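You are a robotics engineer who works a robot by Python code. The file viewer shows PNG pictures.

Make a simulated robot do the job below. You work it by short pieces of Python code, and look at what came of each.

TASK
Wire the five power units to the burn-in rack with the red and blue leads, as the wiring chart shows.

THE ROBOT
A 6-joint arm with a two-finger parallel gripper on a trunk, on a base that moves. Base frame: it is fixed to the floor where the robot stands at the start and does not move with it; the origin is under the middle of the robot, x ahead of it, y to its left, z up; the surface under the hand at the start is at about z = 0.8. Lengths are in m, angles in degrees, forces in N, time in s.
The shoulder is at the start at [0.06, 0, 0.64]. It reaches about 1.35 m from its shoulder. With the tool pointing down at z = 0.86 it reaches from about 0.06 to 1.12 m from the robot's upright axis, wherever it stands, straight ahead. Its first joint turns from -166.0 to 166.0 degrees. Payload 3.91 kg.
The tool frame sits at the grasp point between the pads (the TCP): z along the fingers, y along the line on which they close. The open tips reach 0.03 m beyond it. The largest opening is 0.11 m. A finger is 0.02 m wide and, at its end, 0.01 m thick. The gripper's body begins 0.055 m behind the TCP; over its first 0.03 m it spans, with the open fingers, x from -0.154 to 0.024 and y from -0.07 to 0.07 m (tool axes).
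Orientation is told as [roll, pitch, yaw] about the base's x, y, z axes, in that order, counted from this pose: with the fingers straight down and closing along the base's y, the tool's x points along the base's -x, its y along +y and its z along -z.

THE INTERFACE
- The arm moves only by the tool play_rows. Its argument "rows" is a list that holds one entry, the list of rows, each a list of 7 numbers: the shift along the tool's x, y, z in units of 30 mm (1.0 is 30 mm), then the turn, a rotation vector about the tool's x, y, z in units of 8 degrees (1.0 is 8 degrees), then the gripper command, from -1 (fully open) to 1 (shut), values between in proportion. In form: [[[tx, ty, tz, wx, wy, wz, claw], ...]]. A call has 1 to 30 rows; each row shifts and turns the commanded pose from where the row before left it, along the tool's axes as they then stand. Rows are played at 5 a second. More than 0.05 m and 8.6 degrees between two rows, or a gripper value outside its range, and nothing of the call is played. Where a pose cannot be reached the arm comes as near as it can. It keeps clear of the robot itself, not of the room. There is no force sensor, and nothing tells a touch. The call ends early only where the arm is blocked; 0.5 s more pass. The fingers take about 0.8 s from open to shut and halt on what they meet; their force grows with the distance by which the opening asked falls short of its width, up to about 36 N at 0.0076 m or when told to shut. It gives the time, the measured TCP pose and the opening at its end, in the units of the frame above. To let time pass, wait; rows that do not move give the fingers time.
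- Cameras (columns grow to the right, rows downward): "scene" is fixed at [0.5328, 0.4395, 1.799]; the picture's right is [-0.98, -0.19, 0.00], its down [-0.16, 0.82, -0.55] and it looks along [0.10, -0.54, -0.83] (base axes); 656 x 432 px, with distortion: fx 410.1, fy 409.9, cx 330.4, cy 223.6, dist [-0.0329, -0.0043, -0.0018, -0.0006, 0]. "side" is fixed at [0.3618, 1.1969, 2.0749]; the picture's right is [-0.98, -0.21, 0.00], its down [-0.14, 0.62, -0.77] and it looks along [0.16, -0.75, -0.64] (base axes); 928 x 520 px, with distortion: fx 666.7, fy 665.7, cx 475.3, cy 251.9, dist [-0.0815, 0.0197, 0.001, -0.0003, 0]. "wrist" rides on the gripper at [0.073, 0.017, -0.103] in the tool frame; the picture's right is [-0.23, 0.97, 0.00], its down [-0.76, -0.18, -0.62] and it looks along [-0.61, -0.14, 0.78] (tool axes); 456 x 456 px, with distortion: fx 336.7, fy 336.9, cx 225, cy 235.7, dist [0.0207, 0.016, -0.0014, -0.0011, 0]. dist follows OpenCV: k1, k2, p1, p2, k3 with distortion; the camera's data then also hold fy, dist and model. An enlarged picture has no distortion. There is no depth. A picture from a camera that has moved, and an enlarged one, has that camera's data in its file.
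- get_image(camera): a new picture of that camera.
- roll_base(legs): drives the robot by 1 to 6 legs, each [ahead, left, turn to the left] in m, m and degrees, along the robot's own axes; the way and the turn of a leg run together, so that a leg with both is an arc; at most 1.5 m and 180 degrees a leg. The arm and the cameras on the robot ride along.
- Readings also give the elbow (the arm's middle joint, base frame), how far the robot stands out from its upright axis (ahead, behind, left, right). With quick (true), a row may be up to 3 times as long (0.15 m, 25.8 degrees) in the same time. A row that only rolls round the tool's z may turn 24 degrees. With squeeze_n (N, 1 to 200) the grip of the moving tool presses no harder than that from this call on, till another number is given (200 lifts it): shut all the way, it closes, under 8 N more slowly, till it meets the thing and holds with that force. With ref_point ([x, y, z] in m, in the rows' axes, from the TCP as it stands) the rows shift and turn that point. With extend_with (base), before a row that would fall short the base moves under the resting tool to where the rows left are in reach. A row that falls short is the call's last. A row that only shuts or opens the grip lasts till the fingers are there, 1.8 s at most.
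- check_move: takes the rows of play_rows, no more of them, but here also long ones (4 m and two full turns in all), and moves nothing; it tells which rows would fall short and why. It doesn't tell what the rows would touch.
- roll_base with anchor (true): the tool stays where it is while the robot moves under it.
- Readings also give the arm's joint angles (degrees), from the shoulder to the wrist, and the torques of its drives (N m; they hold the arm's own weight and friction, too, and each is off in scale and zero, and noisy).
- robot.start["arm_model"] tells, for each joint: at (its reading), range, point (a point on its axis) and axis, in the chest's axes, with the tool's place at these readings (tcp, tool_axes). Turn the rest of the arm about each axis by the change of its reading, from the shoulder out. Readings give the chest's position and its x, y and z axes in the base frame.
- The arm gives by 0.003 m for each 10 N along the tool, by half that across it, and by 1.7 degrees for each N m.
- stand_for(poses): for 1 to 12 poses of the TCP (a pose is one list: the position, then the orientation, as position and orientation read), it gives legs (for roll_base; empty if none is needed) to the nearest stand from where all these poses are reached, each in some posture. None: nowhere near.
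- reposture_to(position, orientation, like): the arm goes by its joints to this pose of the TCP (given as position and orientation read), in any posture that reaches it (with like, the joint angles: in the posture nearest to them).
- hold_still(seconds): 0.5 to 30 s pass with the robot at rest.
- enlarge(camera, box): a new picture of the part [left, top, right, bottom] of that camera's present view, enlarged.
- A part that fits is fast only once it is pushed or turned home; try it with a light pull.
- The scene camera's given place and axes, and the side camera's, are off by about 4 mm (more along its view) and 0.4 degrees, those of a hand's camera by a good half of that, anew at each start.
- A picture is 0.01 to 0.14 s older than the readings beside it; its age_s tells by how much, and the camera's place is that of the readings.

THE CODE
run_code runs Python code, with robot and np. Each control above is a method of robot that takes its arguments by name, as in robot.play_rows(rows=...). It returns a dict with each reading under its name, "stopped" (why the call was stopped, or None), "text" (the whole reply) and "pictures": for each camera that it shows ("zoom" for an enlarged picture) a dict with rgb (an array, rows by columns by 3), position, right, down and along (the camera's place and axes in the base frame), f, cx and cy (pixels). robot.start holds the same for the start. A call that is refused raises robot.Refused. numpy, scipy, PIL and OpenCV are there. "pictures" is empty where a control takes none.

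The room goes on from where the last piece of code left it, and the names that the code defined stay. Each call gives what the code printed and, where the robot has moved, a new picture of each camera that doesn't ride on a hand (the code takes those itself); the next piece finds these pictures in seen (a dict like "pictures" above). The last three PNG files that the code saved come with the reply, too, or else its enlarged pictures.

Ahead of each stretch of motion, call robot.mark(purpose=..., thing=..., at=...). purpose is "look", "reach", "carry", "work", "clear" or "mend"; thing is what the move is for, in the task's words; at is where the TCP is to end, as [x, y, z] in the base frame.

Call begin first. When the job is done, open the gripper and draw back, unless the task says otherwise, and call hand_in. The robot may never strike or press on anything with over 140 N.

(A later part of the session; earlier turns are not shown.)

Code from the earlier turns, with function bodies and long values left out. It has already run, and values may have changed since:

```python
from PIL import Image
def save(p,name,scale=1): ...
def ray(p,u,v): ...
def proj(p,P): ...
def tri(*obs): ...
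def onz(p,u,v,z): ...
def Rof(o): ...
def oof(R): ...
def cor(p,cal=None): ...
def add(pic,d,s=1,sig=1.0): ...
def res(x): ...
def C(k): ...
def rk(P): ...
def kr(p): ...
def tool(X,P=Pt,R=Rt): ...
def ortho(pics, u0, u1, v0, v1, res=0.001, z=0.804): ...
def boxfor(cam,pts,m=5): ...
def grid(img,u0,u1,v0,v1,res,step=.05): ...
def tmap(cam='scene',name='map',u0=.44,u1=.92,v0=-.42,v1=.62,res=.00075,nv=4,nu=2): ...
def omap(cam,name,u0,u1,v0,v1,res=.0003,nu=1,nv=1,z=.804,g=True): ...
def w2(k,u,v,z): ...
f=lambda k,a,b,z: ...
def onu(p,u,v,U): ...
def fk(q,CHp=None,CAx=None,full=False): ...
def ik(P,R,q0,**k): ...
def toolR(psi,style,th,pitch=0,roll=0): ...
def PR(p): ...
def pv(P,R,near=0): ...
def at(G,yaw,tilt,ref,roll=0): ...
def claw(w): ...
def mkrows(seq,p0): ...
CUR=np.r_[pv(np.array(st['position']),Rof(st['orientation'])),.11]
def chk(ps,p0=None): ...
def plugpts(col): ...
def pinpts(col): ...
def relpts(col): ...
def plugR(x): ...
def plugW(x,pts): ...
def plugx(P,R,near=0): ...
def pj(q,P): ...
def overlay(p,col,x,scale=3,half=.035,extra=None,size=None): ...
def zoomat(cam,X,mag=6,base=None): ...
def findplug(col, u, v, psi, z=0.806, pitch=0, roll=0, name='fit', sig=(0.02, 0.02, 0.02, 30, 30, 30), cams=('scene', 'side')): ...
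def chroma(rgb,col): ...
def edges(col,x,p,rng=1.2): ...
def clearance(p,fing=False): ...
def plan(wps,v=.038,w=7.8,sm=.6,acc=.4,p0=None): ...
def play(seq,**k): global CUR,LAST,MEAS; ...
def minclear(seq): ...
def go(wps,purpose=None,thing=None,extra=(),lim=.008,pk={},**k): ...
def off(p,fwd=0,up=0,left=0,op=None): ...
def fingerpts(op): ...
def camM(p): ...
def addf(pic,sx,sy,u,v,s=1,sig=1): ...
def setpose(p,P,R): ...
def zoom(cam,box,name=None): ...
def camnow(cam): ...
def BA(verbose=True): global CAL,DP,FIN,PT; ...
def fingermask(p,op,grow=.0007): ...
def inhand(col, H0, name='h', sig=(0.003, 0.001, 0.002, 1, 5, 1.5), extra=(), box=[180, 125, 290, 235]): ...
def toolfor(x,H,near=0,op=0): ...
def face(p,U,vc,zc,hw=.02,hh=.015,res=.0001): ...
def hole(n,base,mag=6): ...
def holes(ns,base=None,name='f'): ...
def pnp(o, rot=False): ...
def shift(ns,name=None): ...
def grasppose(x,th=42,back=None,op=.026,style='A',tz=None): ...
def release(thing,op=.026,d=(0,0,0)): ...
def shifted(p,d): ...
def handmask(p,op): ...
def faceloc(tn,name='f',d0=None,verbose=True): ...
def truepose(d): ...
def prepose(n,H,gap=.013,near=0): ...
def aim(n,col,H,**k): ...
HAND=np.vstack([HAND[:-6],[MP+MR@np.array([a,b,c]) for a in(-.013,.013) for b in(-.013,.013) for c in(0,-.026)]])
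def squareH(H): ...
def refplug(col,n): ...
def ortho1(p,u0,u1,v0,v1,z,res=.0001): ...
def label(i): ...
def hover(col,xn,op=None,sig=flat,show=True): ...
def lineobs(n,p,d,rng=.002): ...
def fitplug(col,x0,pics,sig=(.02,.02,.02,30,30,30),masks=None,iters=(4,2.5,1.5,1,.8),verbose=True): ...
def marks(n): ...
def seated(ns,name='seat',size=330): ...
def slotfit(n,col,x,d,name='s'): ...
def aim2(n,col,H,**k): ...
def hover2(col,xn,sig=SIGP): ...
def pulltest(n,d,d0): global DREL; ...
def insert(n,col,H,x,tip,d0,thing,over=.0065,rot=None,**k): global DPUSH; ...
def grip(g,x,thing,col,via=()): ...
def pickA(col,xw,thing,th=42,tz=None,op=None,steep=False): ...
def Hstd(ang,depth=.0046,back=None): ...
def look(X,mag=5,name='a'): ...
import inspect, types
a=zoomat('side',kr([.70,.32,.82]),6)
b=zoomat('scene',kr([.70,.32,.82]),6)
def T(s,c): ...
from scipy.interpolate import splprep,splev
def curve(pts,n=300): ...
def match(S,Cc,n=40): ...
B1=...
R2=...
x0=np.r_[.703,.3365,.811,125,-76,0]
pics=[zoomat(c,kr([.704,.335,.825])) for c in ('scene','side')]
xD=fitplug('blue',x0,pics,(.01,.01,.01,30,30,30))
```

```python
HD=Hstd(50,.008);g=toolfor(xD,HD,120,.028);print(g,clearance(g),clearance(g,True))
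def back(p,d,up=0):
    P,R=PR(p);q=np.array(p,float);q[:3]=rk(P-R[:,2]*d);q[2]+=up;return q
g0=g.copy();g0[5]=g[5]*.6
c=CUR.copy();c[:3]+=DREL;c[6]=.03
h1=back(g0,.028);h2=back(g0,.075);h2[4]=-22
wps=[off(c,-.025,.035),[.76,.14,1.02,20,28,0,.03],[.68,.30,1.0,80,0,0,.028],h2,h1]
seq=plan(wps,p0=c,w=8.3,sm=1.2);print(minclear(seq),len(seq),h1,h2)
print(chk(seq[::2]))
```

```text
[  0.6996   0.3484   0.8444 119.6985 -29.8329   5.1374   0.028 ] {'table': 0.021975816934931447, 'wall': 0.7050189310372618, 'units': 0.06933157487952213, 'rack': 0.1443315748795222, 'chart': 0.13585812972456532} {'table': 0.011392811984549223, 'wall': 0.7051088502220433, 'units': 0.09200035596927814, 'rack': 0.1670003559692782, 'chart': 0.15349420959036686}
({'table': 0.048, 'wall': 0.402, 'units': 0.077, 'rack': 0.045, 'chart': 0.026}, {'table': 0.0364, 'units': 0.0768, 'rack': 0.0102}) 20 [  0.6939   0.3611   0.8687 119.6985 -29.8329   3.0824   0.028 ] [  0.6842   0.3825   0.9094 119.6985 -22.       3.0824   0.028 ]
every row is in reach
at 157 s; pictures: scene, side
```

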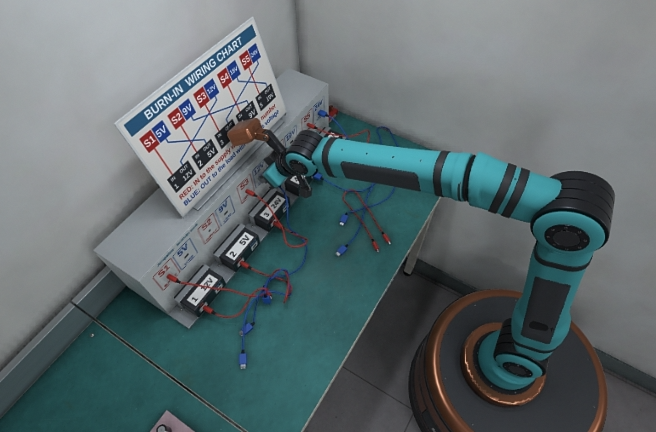

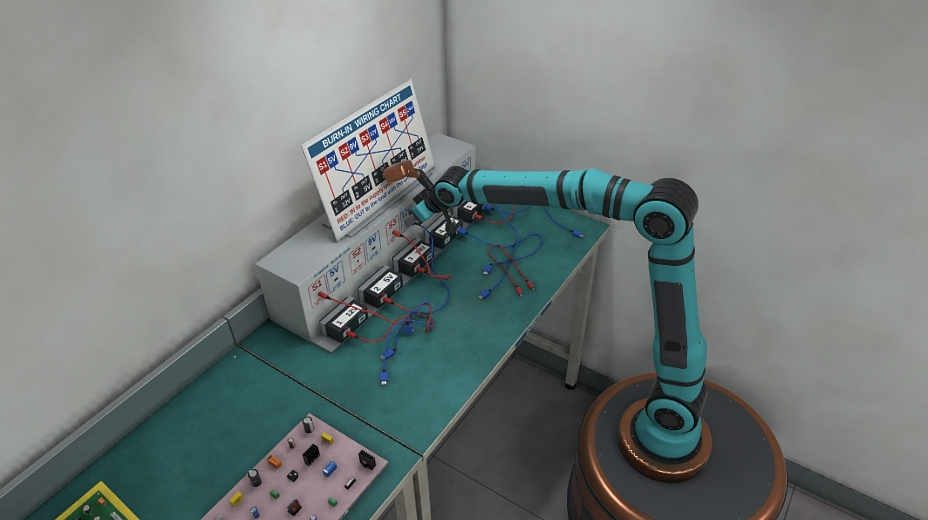

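```python
release('blue plug in the 12V load socket',op=.03,d=DREL)
go(wps,'reach','free plug of the blue lead for unit 1 OUT',w=8.3,sm=1.2)
x0=xD.copy();x0[:3]-=.6*(MEAS[:3]-CUR[:3])
z=zoomat('wrist',plugW(x0,[[-.012,0,0]])[0],4);xw=fitplug('blue',x0,[z],(.003,.003,.0008,6,4,6),masks=[fingermask(z,LAST['opening'])]);save(overlay(z,'blue',xw,half=.022),'h.png')
save(robot.get_image(camera='wrist')['pictures']['wrist'],'w.png',2)
seated(['L3','I1','S1','I2'])
```

```text
t 158.2 meas [ 0.87    0.0724  0.9525  0.3528 41.4002  0.15  ] err mm [-1.5  0.1 -0.6] deg [0.35 0.   0.15] open 0.0296 q [16.5, 8.9, 0.0, 97.4, -4.4, 32.4, 6.7]
20 rows {'table': 0.048, 'wall': 0.402, 'units': 0.077, 'rack': 0.045, 'chart': 0.026} {'table': 0.0364, 'units': 0.0768, 'rack': 0.0102}
t 163.4 meas [  0.6917   0.3603   0.8692 119.9795 -29.8462   3.0367] err mm [-2.1 -0.8  0.5] deg [ 0.28 -0.01 -0.05] open 0.0276 q [-15.5, 15.3, 0.0, 95.4, -30.1, 77.7, -75.8]
blue [  0.7055   0.3359   0.8086 142.9637 -77.2573  26.3697] n [79] med 0.14
at 163 s; pictures: scene, side, h.png, w.png, seat.png
```

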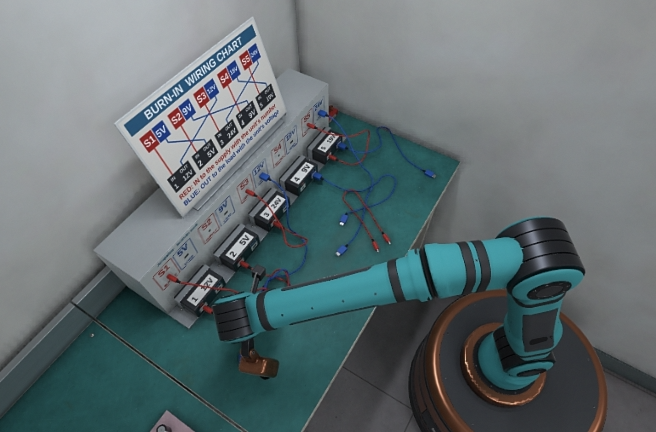

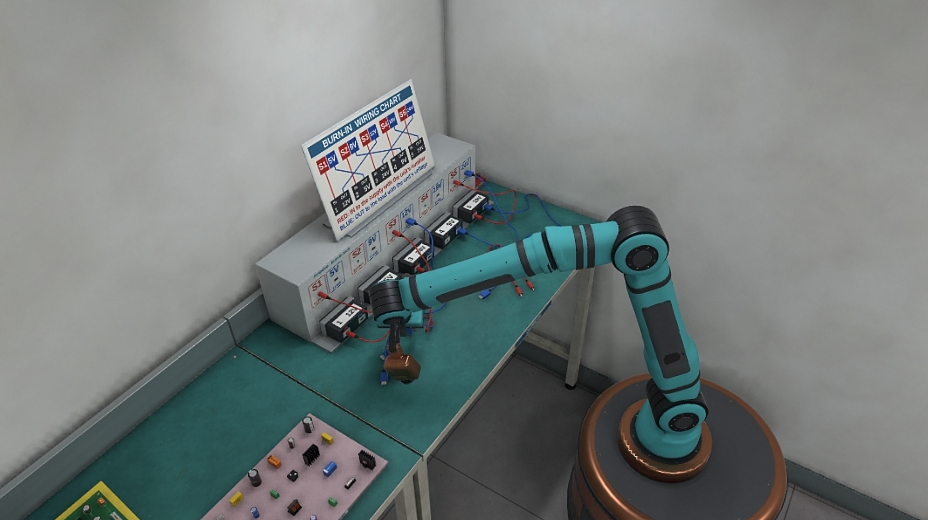

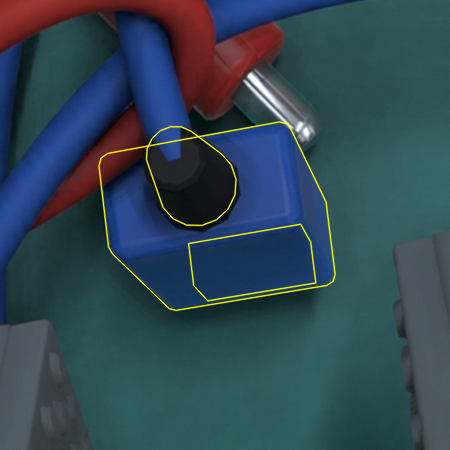

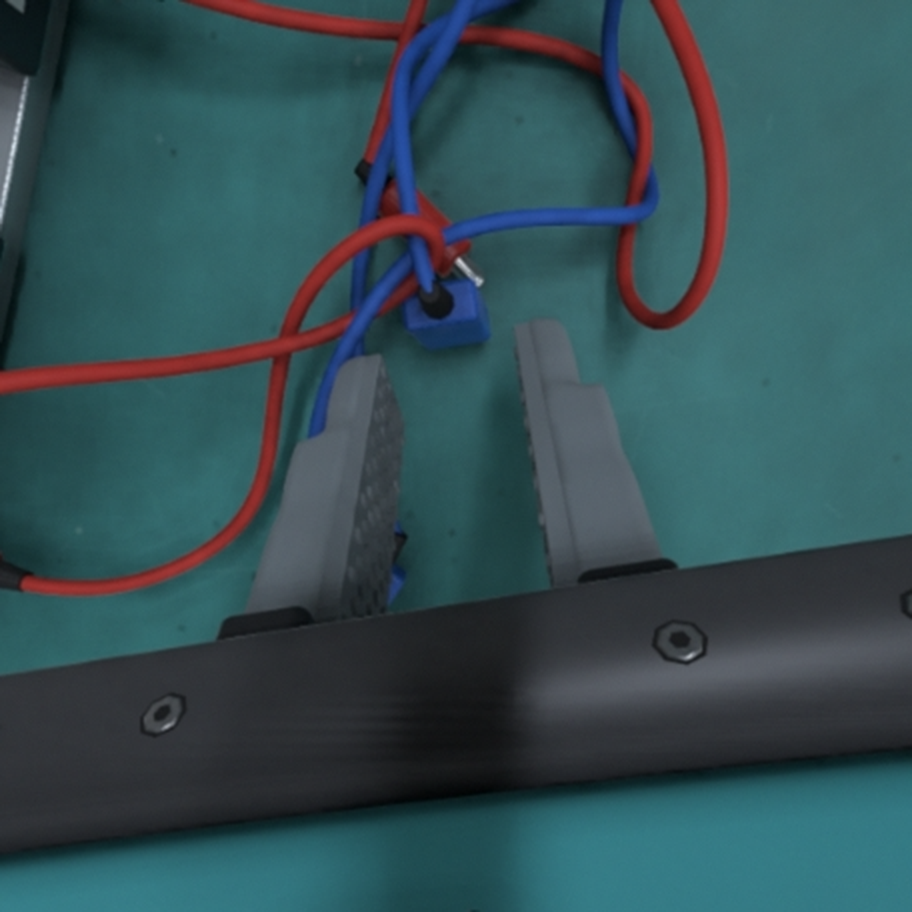

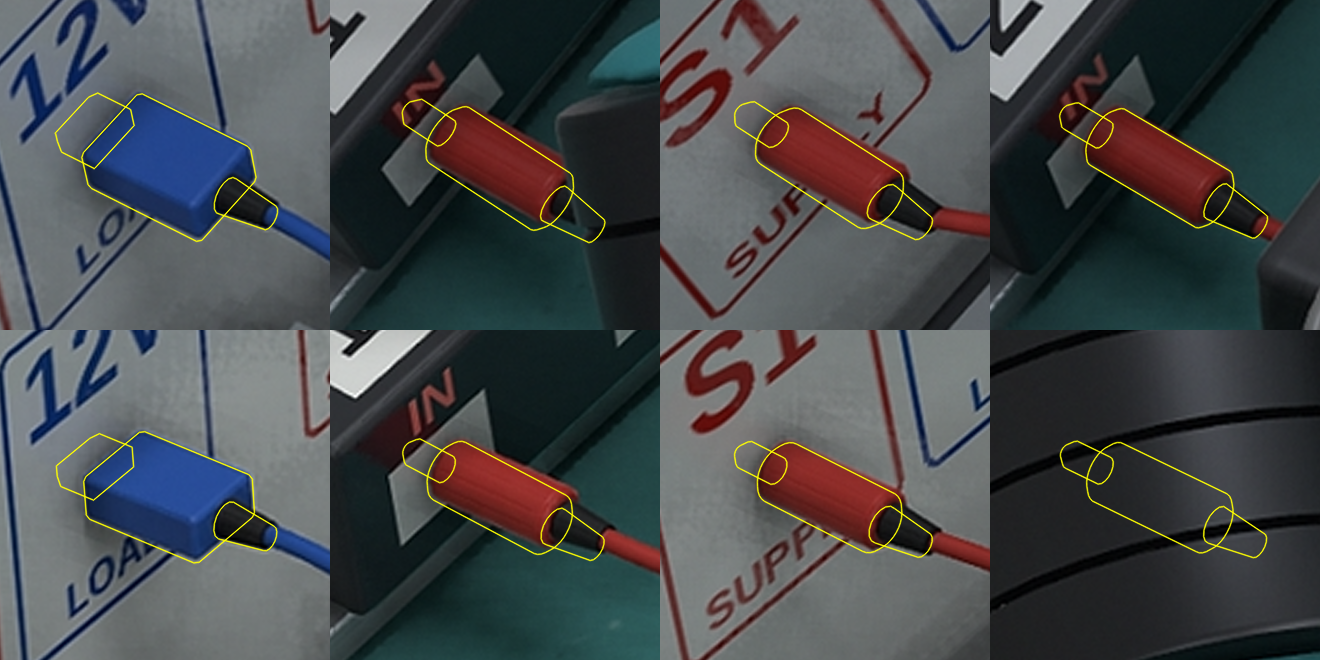

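```python
xg=xw.copy();xg[2]=.8092
g=toolfor(xg,HD,120,.026);print(g)
g[4]=max(g[4],-30.5);P,R=PR(g);g[:3]=rk(kr(xg[:3])-R@HD[0])
H=grip(g,xg,'free plug of the blue lead for unit 1 OUT','blue');print(H)
H=squareH(H)
H2,x,im=inhand('blue',H,name='h',sig=(.002,.001,.002,1,5,1.5),box=[170,115,300,245])
save(robot.get_image(camera='wrist')['pictures']['wrist'],'w.png',2)
```

```text
[  0.703    0.3483   0.8446 117.1583 -28.5462   5.6223   0.026 ]
({'table': 0.026, 'wall': 0.703, 'units': 0.063, 'rack': 0.138, 'chart': 0.13}, {'table': 0.0113, 'units': 0.0891, 'rack': 0.1641})
t 165.2 meas [  0.7002   0.3465   0.8436 117.3286 -28.4545   5.7203] err mm [-2.8 -1.8 -1. ] deg [0.17 0.09 0.1 ] open 0.0088 q [-13.8, 17.0, 0.0, 95.5, -28.2, 78.3, -75.9]
(array([-0.0063,  0.    ,  0.037 ]), array([[-0.6428, -0.    , -0.766 ],
       [ 0.    ,  1.    , -0.    ],
       [ 0.766 , -0.    , -0.6428]]))
blue [  0.7047   0.3366   0.8092 142.9424 -79.9665  26.4376] n [6] med 1.01
in tool [-0.0072  0.0003  0.0366] axis [-0.6097 -0.0211  0.7924] tilt 52.4
at 165 s; pictures: scene, side, h.png, w.png
```

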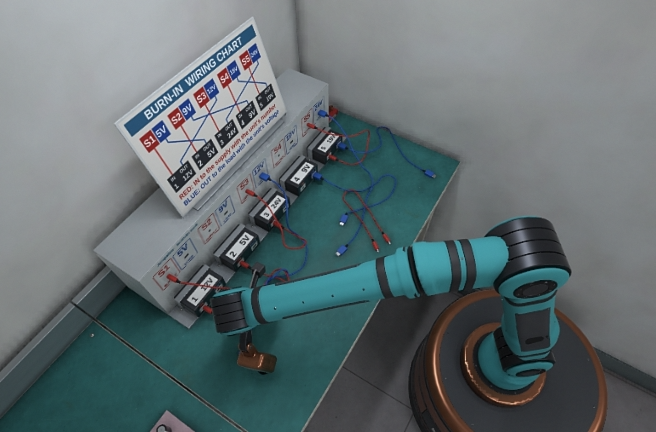

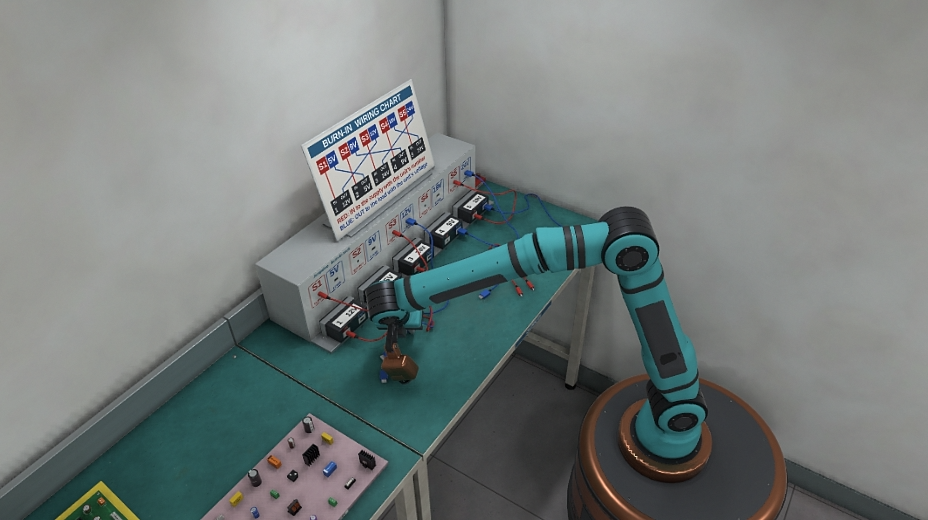

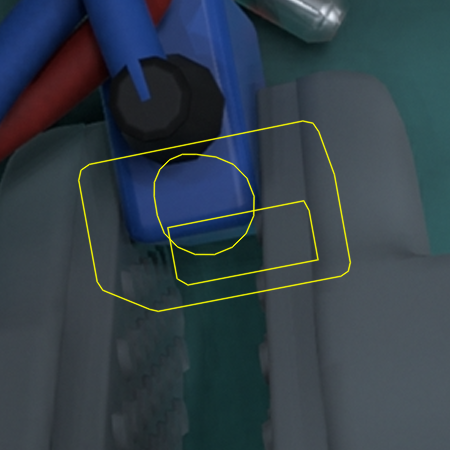

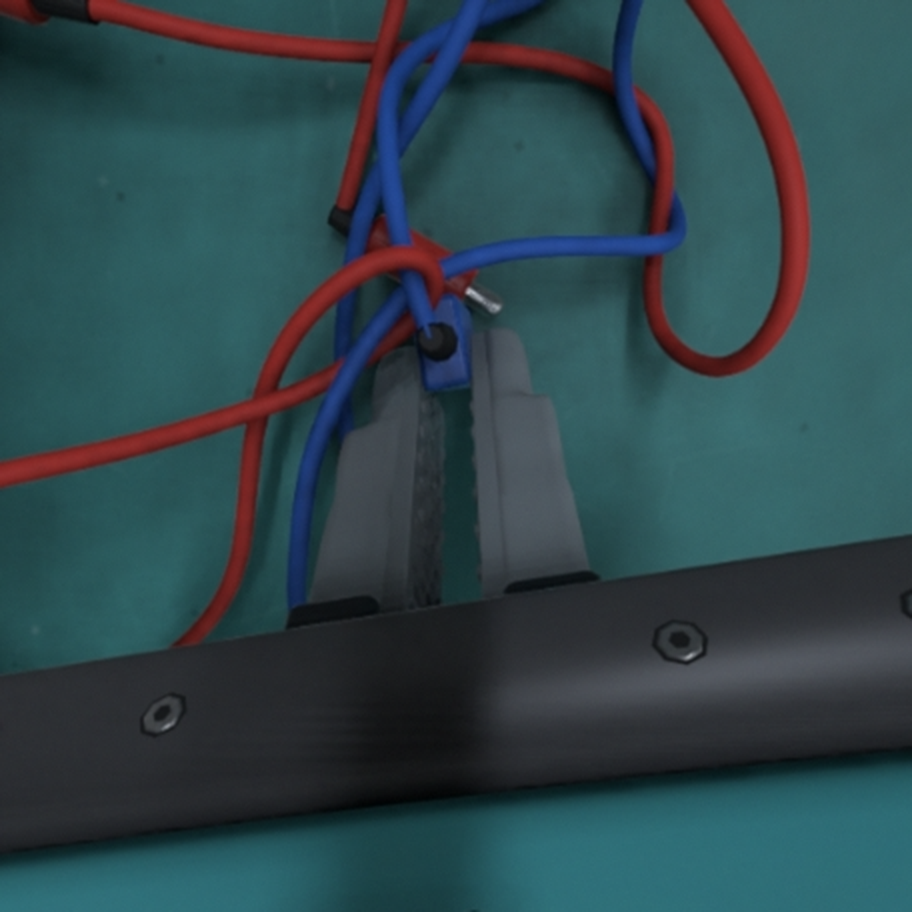

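```python
P,R=PR(CUR);z=zoom('wrist',[170,105,290,225]);save(z,'z.png',2)
best=[]
for ang in (45,55,65,75):
  for dx in (0,.006):
    t=np.radians(ang);ax=np.array([-np.cos(t),0,np.sin(t)]);y=np.array([0,1.,0]);up=np.cross(ax,y)
    rear=np.array([.0185,0,.0205])+up*(dx-.003)
    Rh=np.stack([ax,up,-y],1);x0=plugx(P+R@(rear+ax*.026),R@Rh,120)
    try:
        x=fitplug('blue',x0,[z],(.005,.005,.003,30,20,30),masks=[fingermask(z,LAST['opening'])],iters=(3,2,1.5,1,.7))
        Hh=((kr(x[:3])-P)@R,R.T@plugR(x));print(ang,dx,Hh[0],Hh[1][:,0],Hh[1][:,2]);best.append((x,Hh))
    except Exception as e: print(e)
save(np.vstack([np.hstack([overlay(z,'blue',b_[0],half=.022,size=330) for b_ in best[i::2]]) for i in (0,1)]),'h.png')
```

```text
blue [  0.7091   0.328    0.8121 136.3349 -68.985  107.1806] n [40] med 0.44
45 0 [0.0027 0.0007 0.0386] [-0.747   0.0258  0.6643] [-0.0508 -0.9985 -0.0184]
blue [  0.7095   0.3278   0.8089 185.7107 -83.0446 160.6069] n [55] med 0.25
45 0.006 [0.0015 0.0001 0.0416] [-0.5162  0.0149  0.8563] [ 0.0214 -0.9993  0.0303]
blue [  0.7089   0.3278   0.8118 138.8922 -68.7771 107.9644] n [38] med 0.47
55 0 [0.0026 0.0009 0.039 ] [-0.745   0.0421  0.6658] [-0.0816 -0.9963 -0.0283]
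blue [  0.7095   0.3278   0.8088 186.2764 -83.0025 161.1255] n [55] med 0.26
55 0.006 [0.0014 0.0001 0.0417] [-0.5155  0.016   0.8567] [ 0.0202 -0.9993  0.0309]
blue [   0.7134    0.3199    0.8108  236.9064  -82.2065 -151.7016] n [35] med 0.59
65 0 [0.0101 0.0004 0.0441] [-0.4176  0.0201  0.9084] [-0.029  -0.9995  0.0088]
blue [   0.7095    0.3277    0.8088  188.0969  -82.998  -197.149 ] n [55] med 0.2
65 0.006 [0.0015 0.0002 0.0417] [-0.5124  0.0174  0.8586] [ 0.0183 -0.9993  0.0312]
blue [   0.7143    0.318     0.8117  261.3272  -78.1728 -126.1643] n [38] med 0.54
75 0 [0.0124 0.0006 0.0444] [-0.3251  0.0235  0.9454] [-0.0072 -0.9997  0.0224]
blue [   0.7143    0.3169    0.8134  281.0455  -60.0941 -100.5654] n [48] med 0.26
75 0.006 [0.014  0.0012 0.0434] [0.002  0.0528 0.9986] [ 0.1083 -0.9927  0.0522]
at 165 s; pictures: z.png, h.png
```

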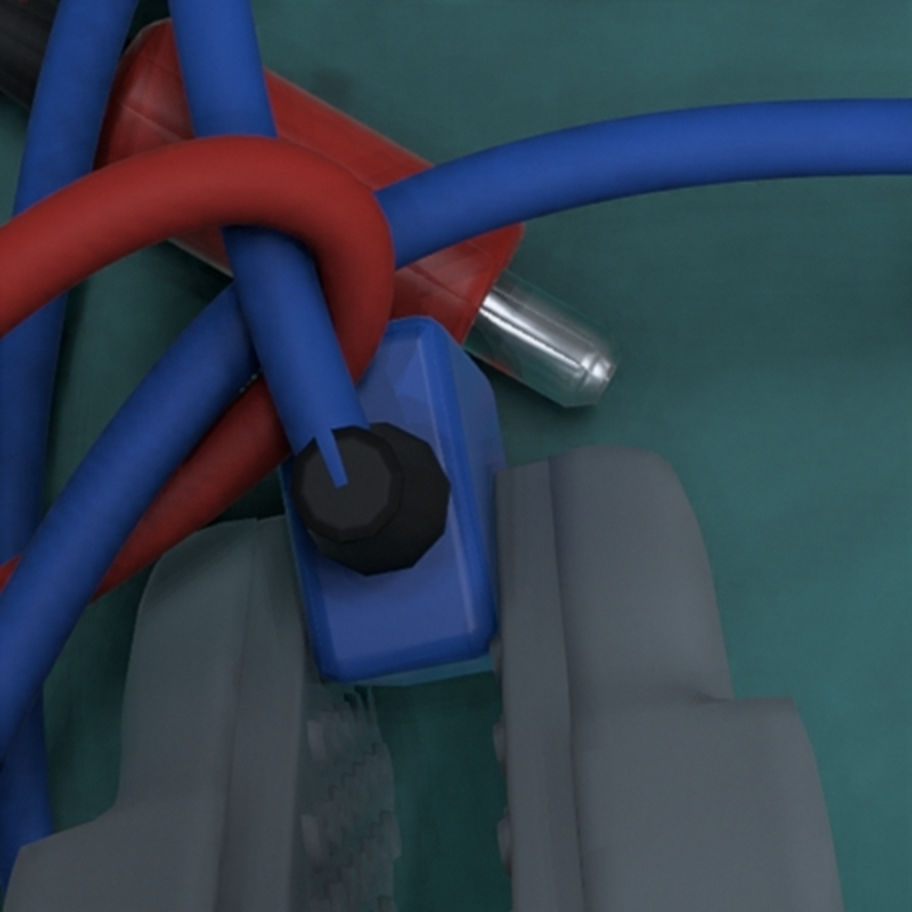

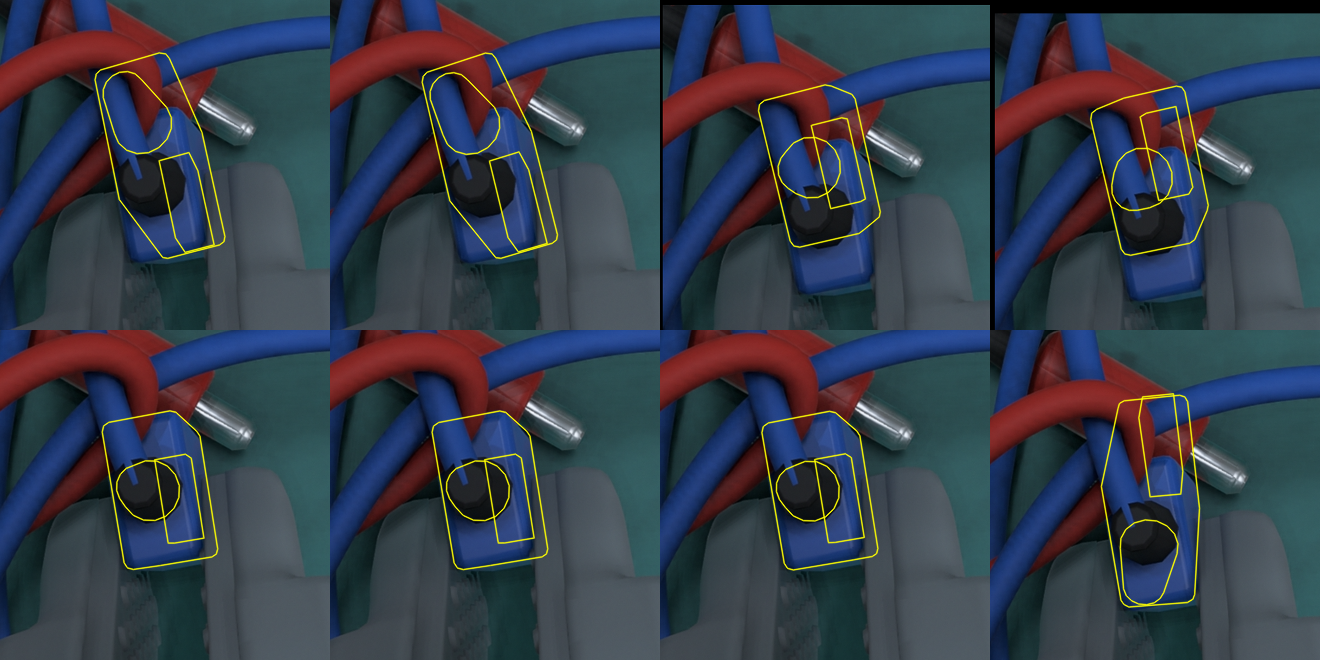

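```python
H=best[3][1]
sd=cor(seen['side'])
print('B1D',rk(onz(sd,384,378,.805)),'B1U',rk(onz(sd,388,354,.805)))
t=np.r_[0,0,0,95,35,-35,0];P,R=PR(t);t[:3]=np.array([.628,.412,.82])-rk(R@H[0])
P,R=PR(t);xx=plugx(P+R@H[0],R@H[1],90);lo=rk(plugW(xx,np.vstack([plugpts('blue'),pinpts('blue')])))[:,2].min();t[2]+=.8035-lo
to=t.copy();to[6]=.028
print(t,xx,clearance(to),clearance(to,True))
wps=[[.69,.36,.862,116,-15,0,0],[.648,.392,.868,104,15,-18,0],t]
seq=plan(wps,v=.016,w=7,sm=1.2);print(len(seq),minclear(seq),chk(seq))
for s in seq:
    P,R=PR(s);print(s[:6].round(3),'neck',rk(P+R@(H[0]-H[1][:,0]*.036)).round(3),'tip',rk(P+R@(H[0]+H[1][:,0]*.009)).round(3),'cube',rk(P+R@[.08,.02,-.113]).round(3))
```

```text
Traceback (most recent call last):
  File "code89", line 3, in <module>
    sd=cor(seen['side'])
  File "code7", line 13, in cor
    c=(cal or CAL)[p['cam']]
                   ~^^^^^^^
KeyError: 'cam'
at 165 s; pictures: none, as the robot has not moved
```

```python
sd=cor(camnow('side'))
print('B1D',rk(onz(sd,384,378,.805)),'B1U',rk(onz(sd,388,354,.805)))
t=np.r_[0,0,0,95,35,-35,0];P,R=PR(t);t[:3]=np.array([.628,.412,.82])-rk(R@H[0])
P,R=PR(t);xx=plugx(P+R@H[0],R@H[1],90);lo=rk(plugW(xx,np.vstack([plugpts('blue'),pinpts('blue')])))[:,2].min();t[2]+=.8035-lo
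to=t.copy();to[6]=.028
print(t,xx,clearance(to),clearance(to,True))
wps=[[.69,.36,.862,116,-15,0,0],[.648,.392,.868,104,15,-18,0],t]
seq=plan(wps,v=.016,w=7,sm=1.2);print(len(seq),minclear(seq),chk(seq))
for s in seq:
    P,R=PR(s);print(s[:6].round(3),'neck',rk(P+R@(H[0]-H[1][:,0]*.036)).round(3),'tip',rk(P+R@(H[0]+H[1][:,0]*.009)).round(3),'cube',rk(P+R@[.08,.02,-.113]).round(3))
```

```text
B1D [0.6659 0.4865 0.805 ] B1U [0.7062 0.4203 0.805 ]
[  0   0   0  95  35 -35   0] [  0.0179   0.0244  -0.0288  81.4733 -19.991   54.7052] {'table': -0.8099324965617399, 'wall': 0.18967240403583738, 'units': 0.7868204066586424, 'rack': 0.8618204066586425, 'chart': 0.7879788040922728} {'table': -0.8305645296173251, 'wall': 0.3500813278340841, 'units': 0.7993062948037385, 'rack': 0.8743062948037386, 'chart': 0.9502795045859078}
Traceback (most recent call last):
  File "code90", line 9, in <module>
    seq=plan(wps,v=.016,w=7,sm=1.2);print(len(seq),minclear(seq),chk(seq))
                                                                 ~~~^^^^^
  File "code13", line 25, in chk
    r=robot.check_move(rows=[mkrows([np.r_[p[:6],.03] for p in ps],CUR if p0 is None else p0)]);return r['text']
Refused: the rows must be a list of 1 to 30 entries
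at 165 s; pictures: none, as the robot has not moved
```

```python
t=np.r_[0.,0,0,95,35,-35,0];P,R=PR(t);t[:3]=np.array([.622,.412,.82])-rk(R@H[0])
P,R=PR(t);xx=plugx(P+R@H[0],R@H[1],90);lo=rk(plugW(xx,np.vstack([plugpts('blue'),pinpts('blue')])))[:,2].min();t[2]+=.8035-lo
to=t.copy();to[6]=.028
print(t,xx,clearance(to),clearance(to,True))
wps=[[.688,.36,.862,116,-15,0,0],[.642,.388,.868,104,15,-18,0],t]
seq=plan(wps,v=.016,w=7,sm=1.2);print(len(seq),minclear(seq),chk(seq))
for s in seq:
    P,R=PR(s);print(s[:6].round(3),'neck',rk(P+R@(H[0]-H[1][:,0]*.036)).round(3),'tip',rk(P+R@(H[0]+H[1][:,0]*.009)).round(3),'cube',rk(P+R@[.08,.02,-.113]).round(3))
```

```text
[  0.6041   0.3876   0.841   95.      35.     -35.       0.    ] [  0.622    0.412    0.82    81.4733 -19.991   54.7052] {'table': 0.031113572472330042, 'wall': 0.5772485525252891, 'units': 0.1827245570294891, 'rack': 0.25772455702948915, 'chart': 0.24562705397090237} {'table': 0.002451469307830245, 'wall': 0.73665796305573, 'units': 0.18378595624626137, 'rack': 0.25878595624626144, 'chart': 0.22587810001773892}
13 ({'table': 0.031, 'wall': 0.577, 'units': 0.066, 'rack': 0.141, 'chart': 0.134}, {'table': 0.0105, 'units': 0.1035, 'rack': 0.1785}) every row is in reach
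[  0.7     0.351   0.848 116.88  -26.006   4.532] neck [0.711 0.33  0.847] tip [0.705 0.332 0.802] cube [0.702 0.326 0.985]
[  0.694   0.355   0.853 116.231 -20.955   2.308] neck [0.704 0.335 0.85 ] tip [0.699 0.341 0.806] cube [0.696 0.318 0.988]
[  0.686   0.36    0.859 115.036 -14.784  -0.646] neck [0.696 0.341 0.854] tip [0.691 0.352 0.81 ] cube [0.688 0.307 0.988]
[  0.678   0.366   0.862 113.304  -8.858  -3.826] neck [0.688 0.346 0.855] tip [0.683 0.363 0.813] cube [0.677 0.298 0.985]
[  0.67    0.371   0.864 111.211  -3.129  -7.148] neck [0.679 0.353 0.855] tip [0.675 0.374 0.815] cube [0.664 0.29  0.978]
[  0.661   0.376   0.865 108.986   2.516 -10.532] neck [0.67  0.359 0.854] tip [0.668 0.384 0.817] cube [0.651 0.283 0.969]
[  0.652   0.381   0.866 106.733   8.104 -13.989] neck [0.661 0.365 0.853] tip [0.66  0.394 0.819] cube [0.638 0.277 0.959]
[  0.643   0.385   0.865 104.474  13.573 -17.627] neck [0.653 0.37  0.85 ] tip [0.653 0.403 0.82 ] cube [0.624 0.272 0.945]
[  0.634   0.387   0.861 102.214  18.851 -21.537] neck [0.644 0.373 0.846] tip [0.646 0.409 0.818] cube [0.611 0.267 0.929]
[  0.625   0.388   0.856  99.958  23.959 -25.668] neck [0.635 0.375 0.839] tip [0.639 0.414 0.816] cube [0.598 0.262 0.911]
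[  0.615   0.388   0.849  97.704  28.989 -29.897] neck [0.627 0.377 0.833] tip [0.632 0.417 0.813] cube [0.585 0.258 0.891]
[  0.608   0.388   0.844  95.901  32.997 -33.298] neck [0.62  0.378 0.827] tip [0.626 0.419 0.81 ] cube [0.577 0.255 0.876]
[  0.604   0.388   0.841  95.     35.    -35.   ] neck [0.617 0.379 0.825] tip [0.623 0.42  0.809] cube [0.572 0.254 0.868]
at 165 s; pictures: scene, side
```

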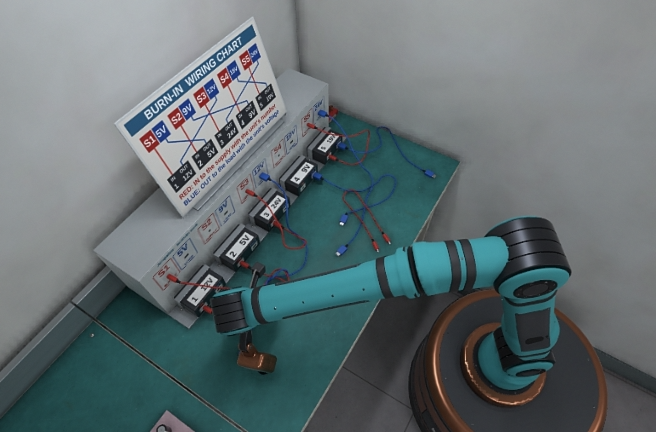

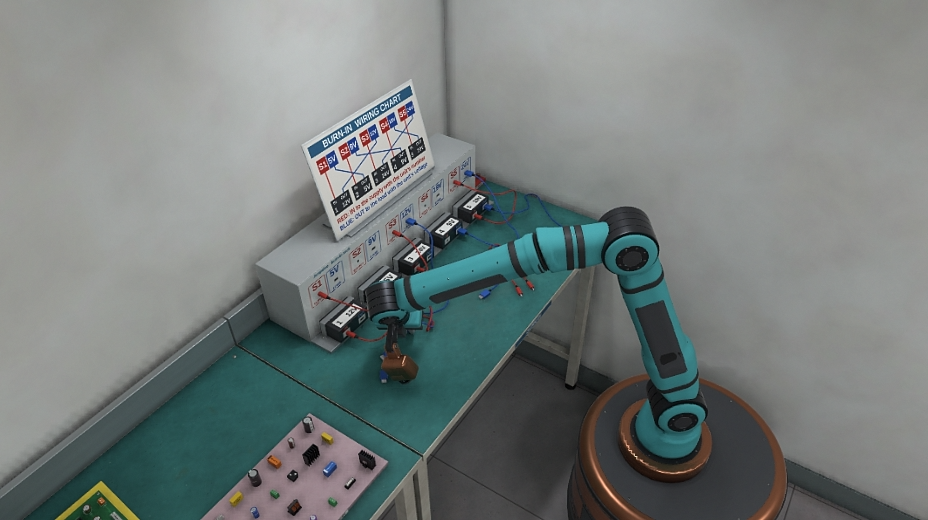

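```python
t=np.r_[.604,.388,.8405,95,35,-40,0];to=t.copy();to[6]=.028;print(clearance(to),clearance(to,True))
go([[.688,.36,.862,116,-15,0,0],[.642,.388,.868,104,15,-20,0],t],'mend','blue plug: lay it flat for a new grip',v=.016,w=7,sm=1.2)
save(robot.get_image(camera='wrist')['pictures']['wrist'],'w.png',2)
look([.70,.34,.82],mag=5,name='k')
```

```text
{'table': 0.024614805134779982, 'wall': 0.5766446857732814, 'units': 0.1882577546662464, 'rack': 0.26325775466624646, 'chart': 0.2515266316849649} {'table': 0.0018540408019019905, 'wall': 0.7370267246166359, 'units': 0.1830617077398058, 'rack': 0.25806170773980586, 'chart': 0.22596735097434845}
14 rows {'table': 0.025, 'wall': 0.577, 'units': 0.066, 'rack': 0.141, 'chart': 0.133} {'table': 0.0109, 'units': 0.1033, 'rack': 0.1783}
t 168.4 meas [  0.6009   0.3858   0.8394  95.0284  34.9992 -39.9124] err mm [-3.1 -2.2 -1.1] deg [ 0.03 -0.    0.09] open 0.0088 q [-7.4, -2.2, 0.0, 125.8, 68.1, 20.4, -138.4]
at 168 s; pictures: scene, side, w.png, k1.png, k2.png
```

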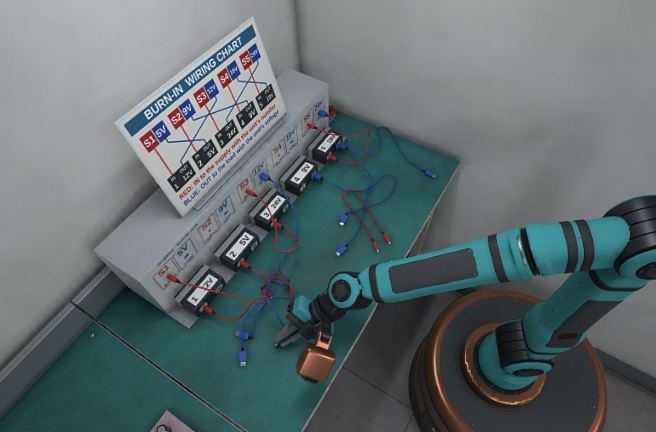

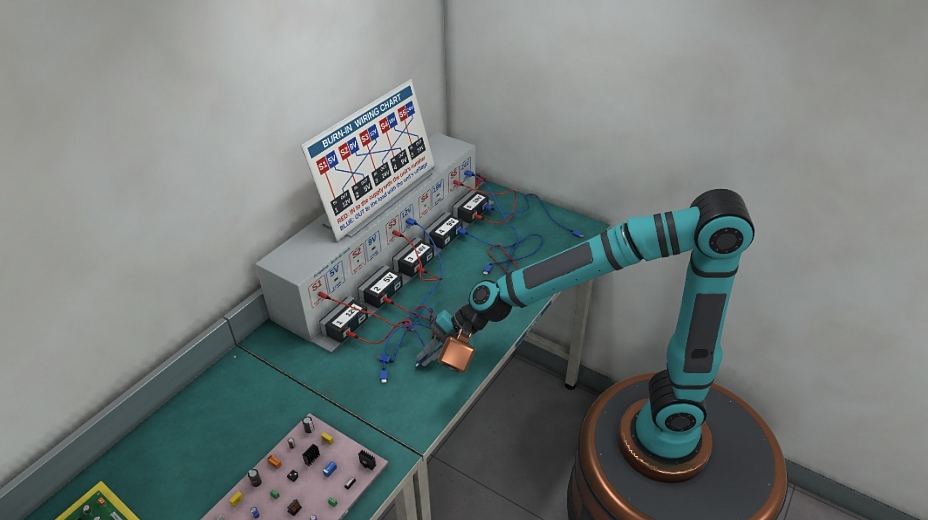

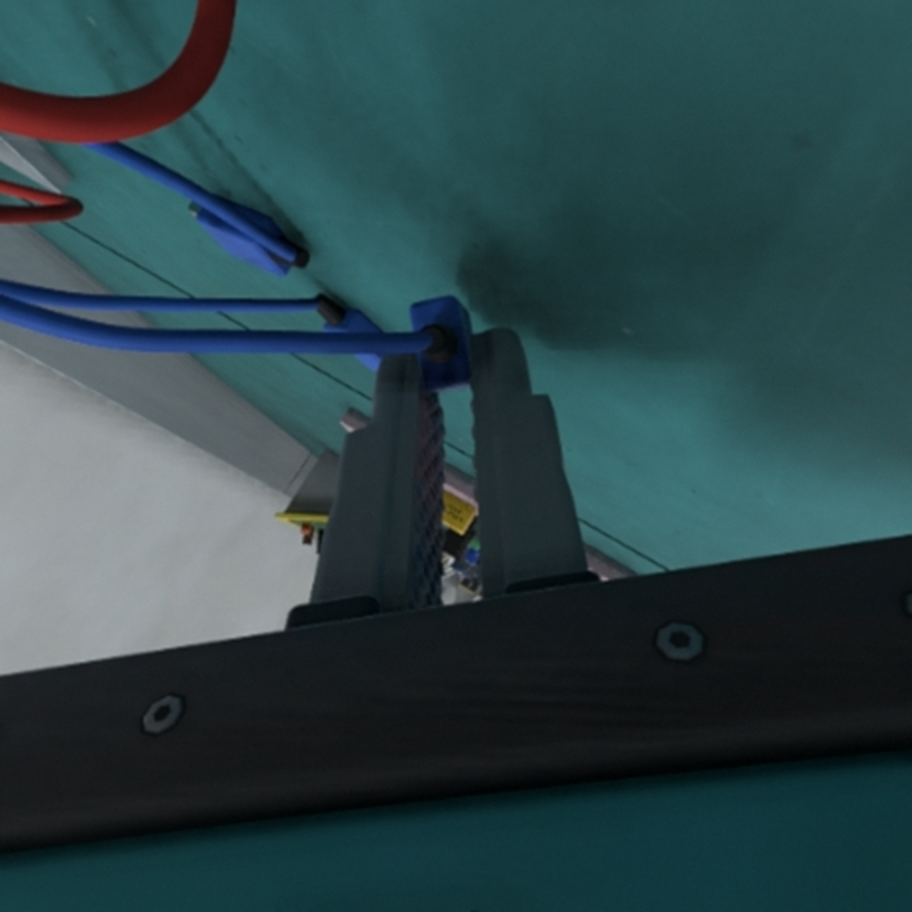

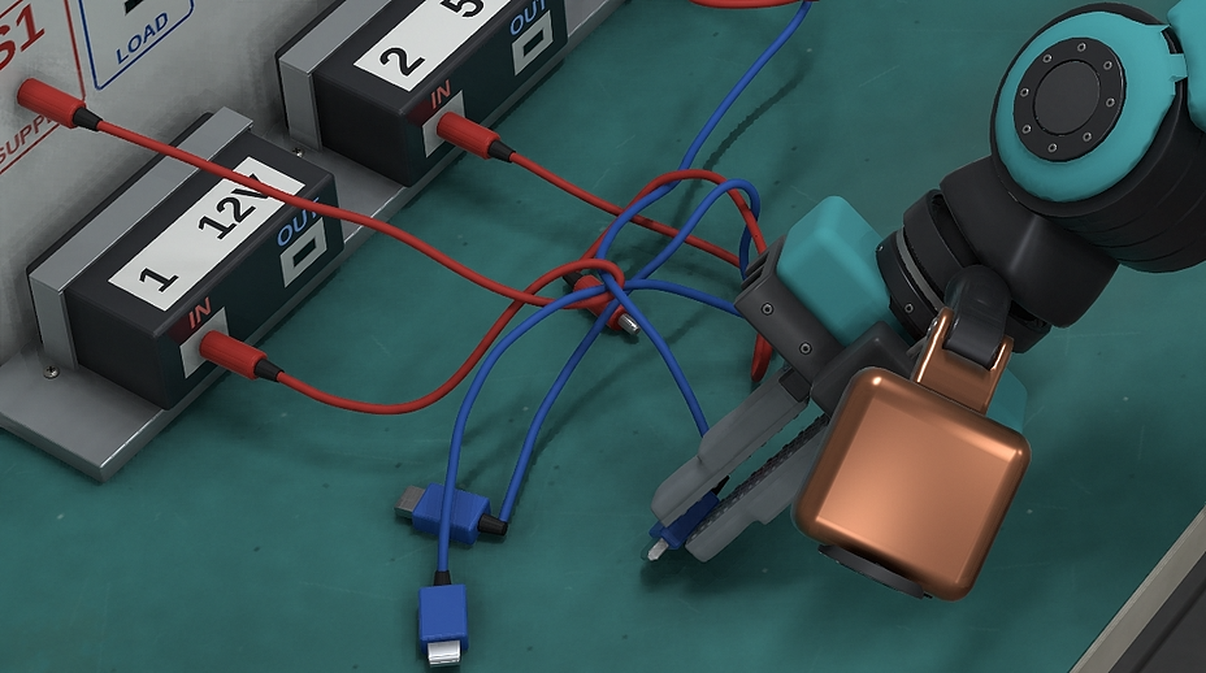

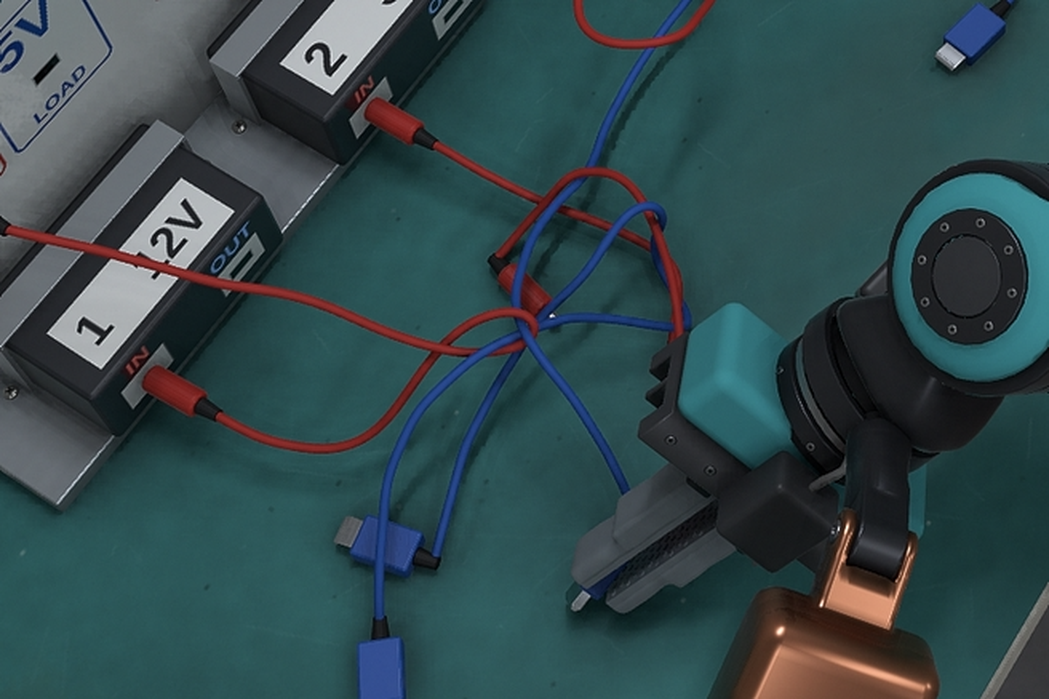

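```python
robot.mark(purpose='mend',thing='blue plug: let it lie flat, grip anew',at=[float(q) for q in kr([.612,.375,.858])])
c=CUR.copy();c[6]=.026
play([c,c])
look([.64,.39,.81],mag=6,name='k')
save(robot.get_image(camera='wrist')['pictures']['wrist'],'w.png',2)
```

```text
t 169.2 meas [  0.5999   0.385    0.8409  95.2031  34.9513 -39.8305] err mm [-4.1 -3.   0.4] deg [ 0.2  -0.05  0.17] open 0.0259 q [-7.4, -2.3, 0.0, 125.7, 67.7, 20.5, -137.9]
at 169 s; pictures: scene, side, k1.png, k2.png, w.png
```

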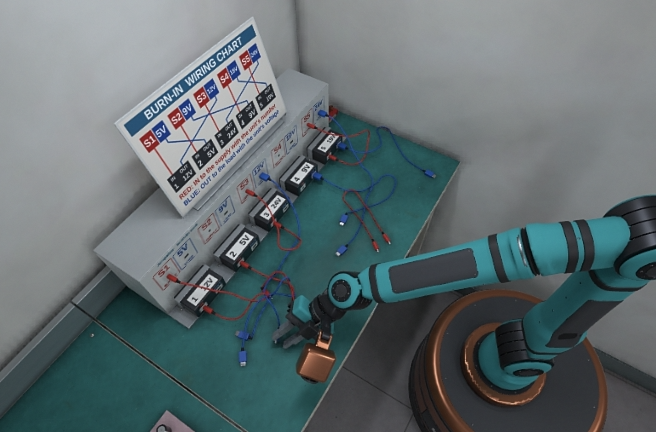

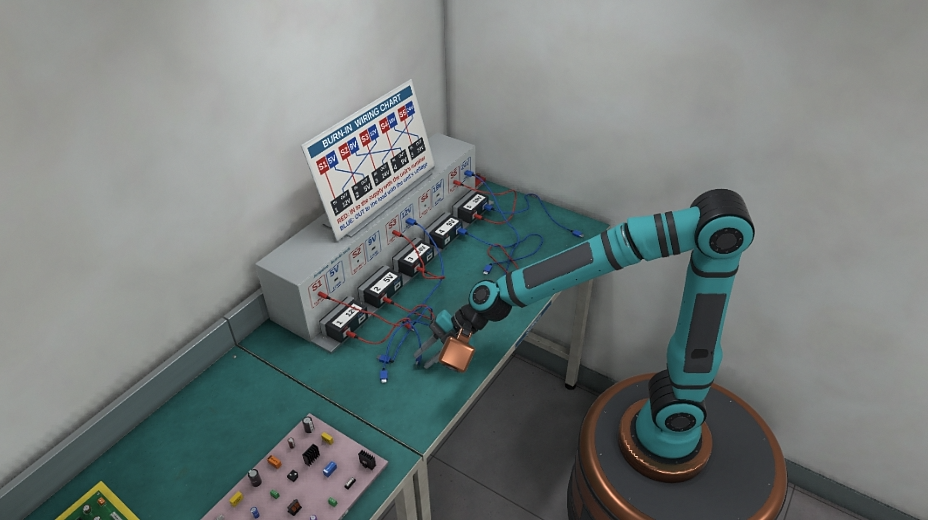

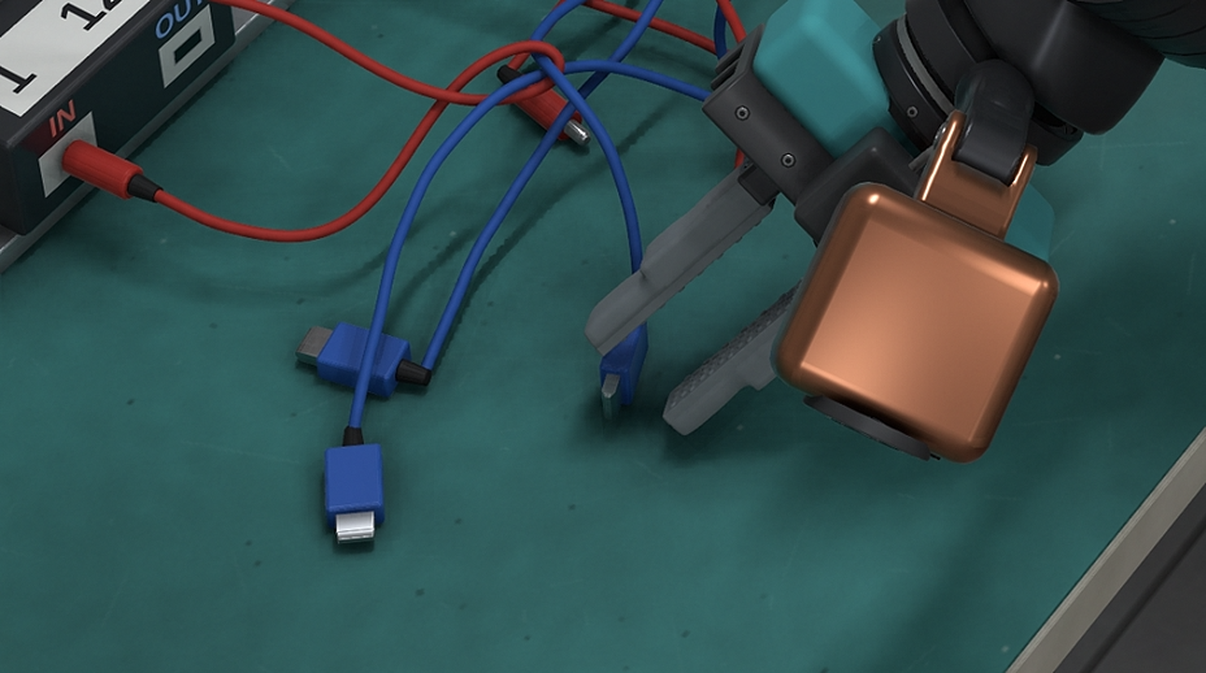

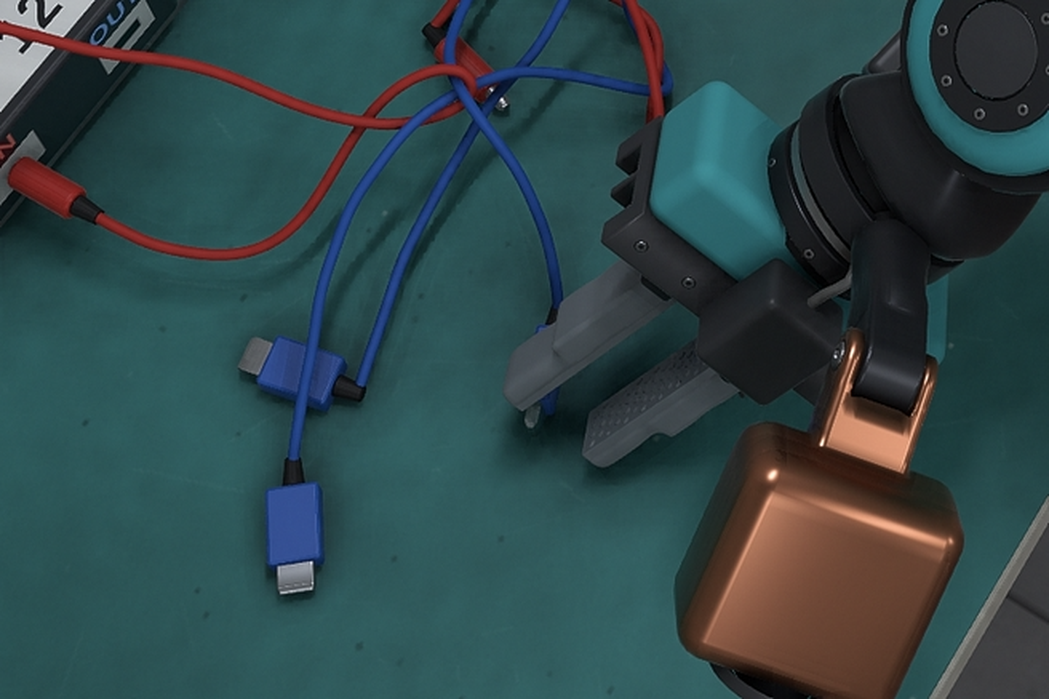

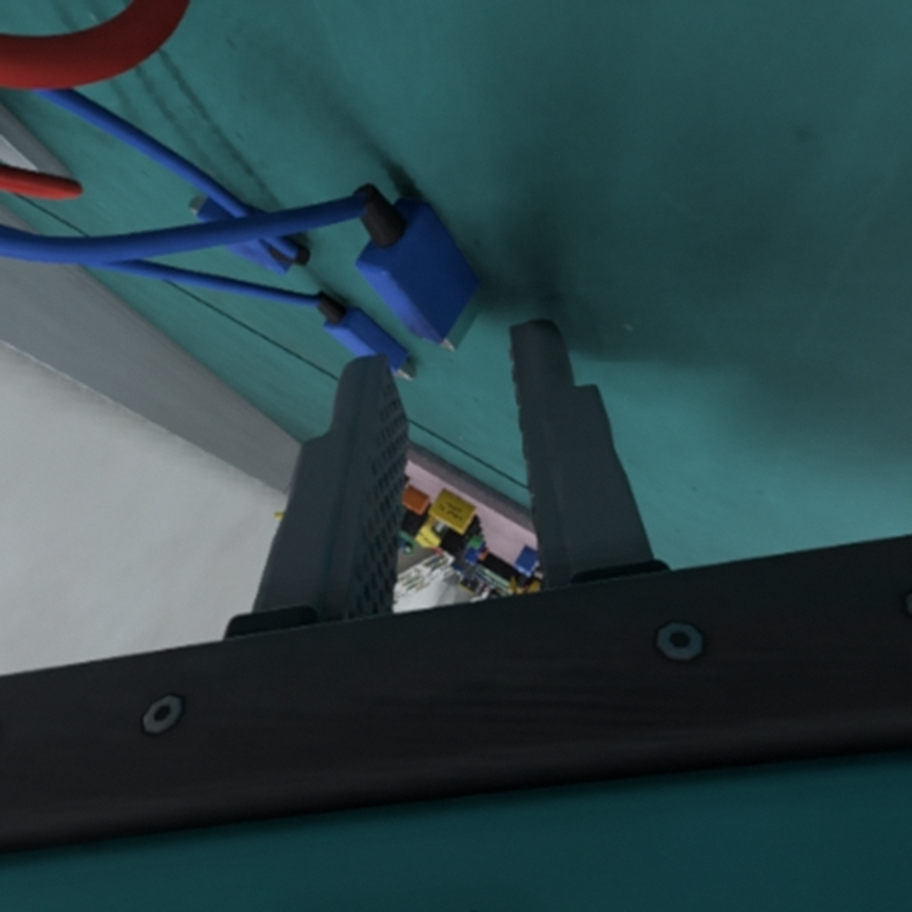

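```python
x0=np.r_[.630,.402,.8085,102,0,90];z=zoomat('wrist',plugW(x0,[[-.012,0,0]])[0],3)
xe=fitplug('blue',x0,[z],(.01,.01,.001,20,3,10),masks=[fingermask(z,LAST['opening'])],iters=(6,4,2.5,1.5,1,.8))
pics=[zoomat(c_,kr(xe[:3])) for c_ in('scene','side')]
save(np.hstack([overlay(p,'blue',xe,half=.03) for p in [z]+pics]),'fit.png')
P,R=PR(CUR)
for s in(-1,1):
    for xx_ in(-.01,.01): print(s,xx_,rk(P+R@[xx_,s*.013,.03]).round(4),rk(P+R@[xx_,s*.023,.03]).round(4))
```

```text
blue [  0.6291   0.4074   0.8082 113.9625   0.089   89.7461] n [111] med 0.09
-1 -0.01 [0.6238 0.4152 0.8344] [0.6314 0.4159 0.8409]
-1 0.01 [0.6325 0.3995 0.8256] [0.6402 0.4002 0.8321]
1 -0.01 [0.6039 0.4135 0.8177] [0.5963 0.4128 0.8113]
1 0.01 [0.6127 0.3978 0.8089] [0.6051 0.3971 0.8025]
at 169 s; pictures: fit.png
```

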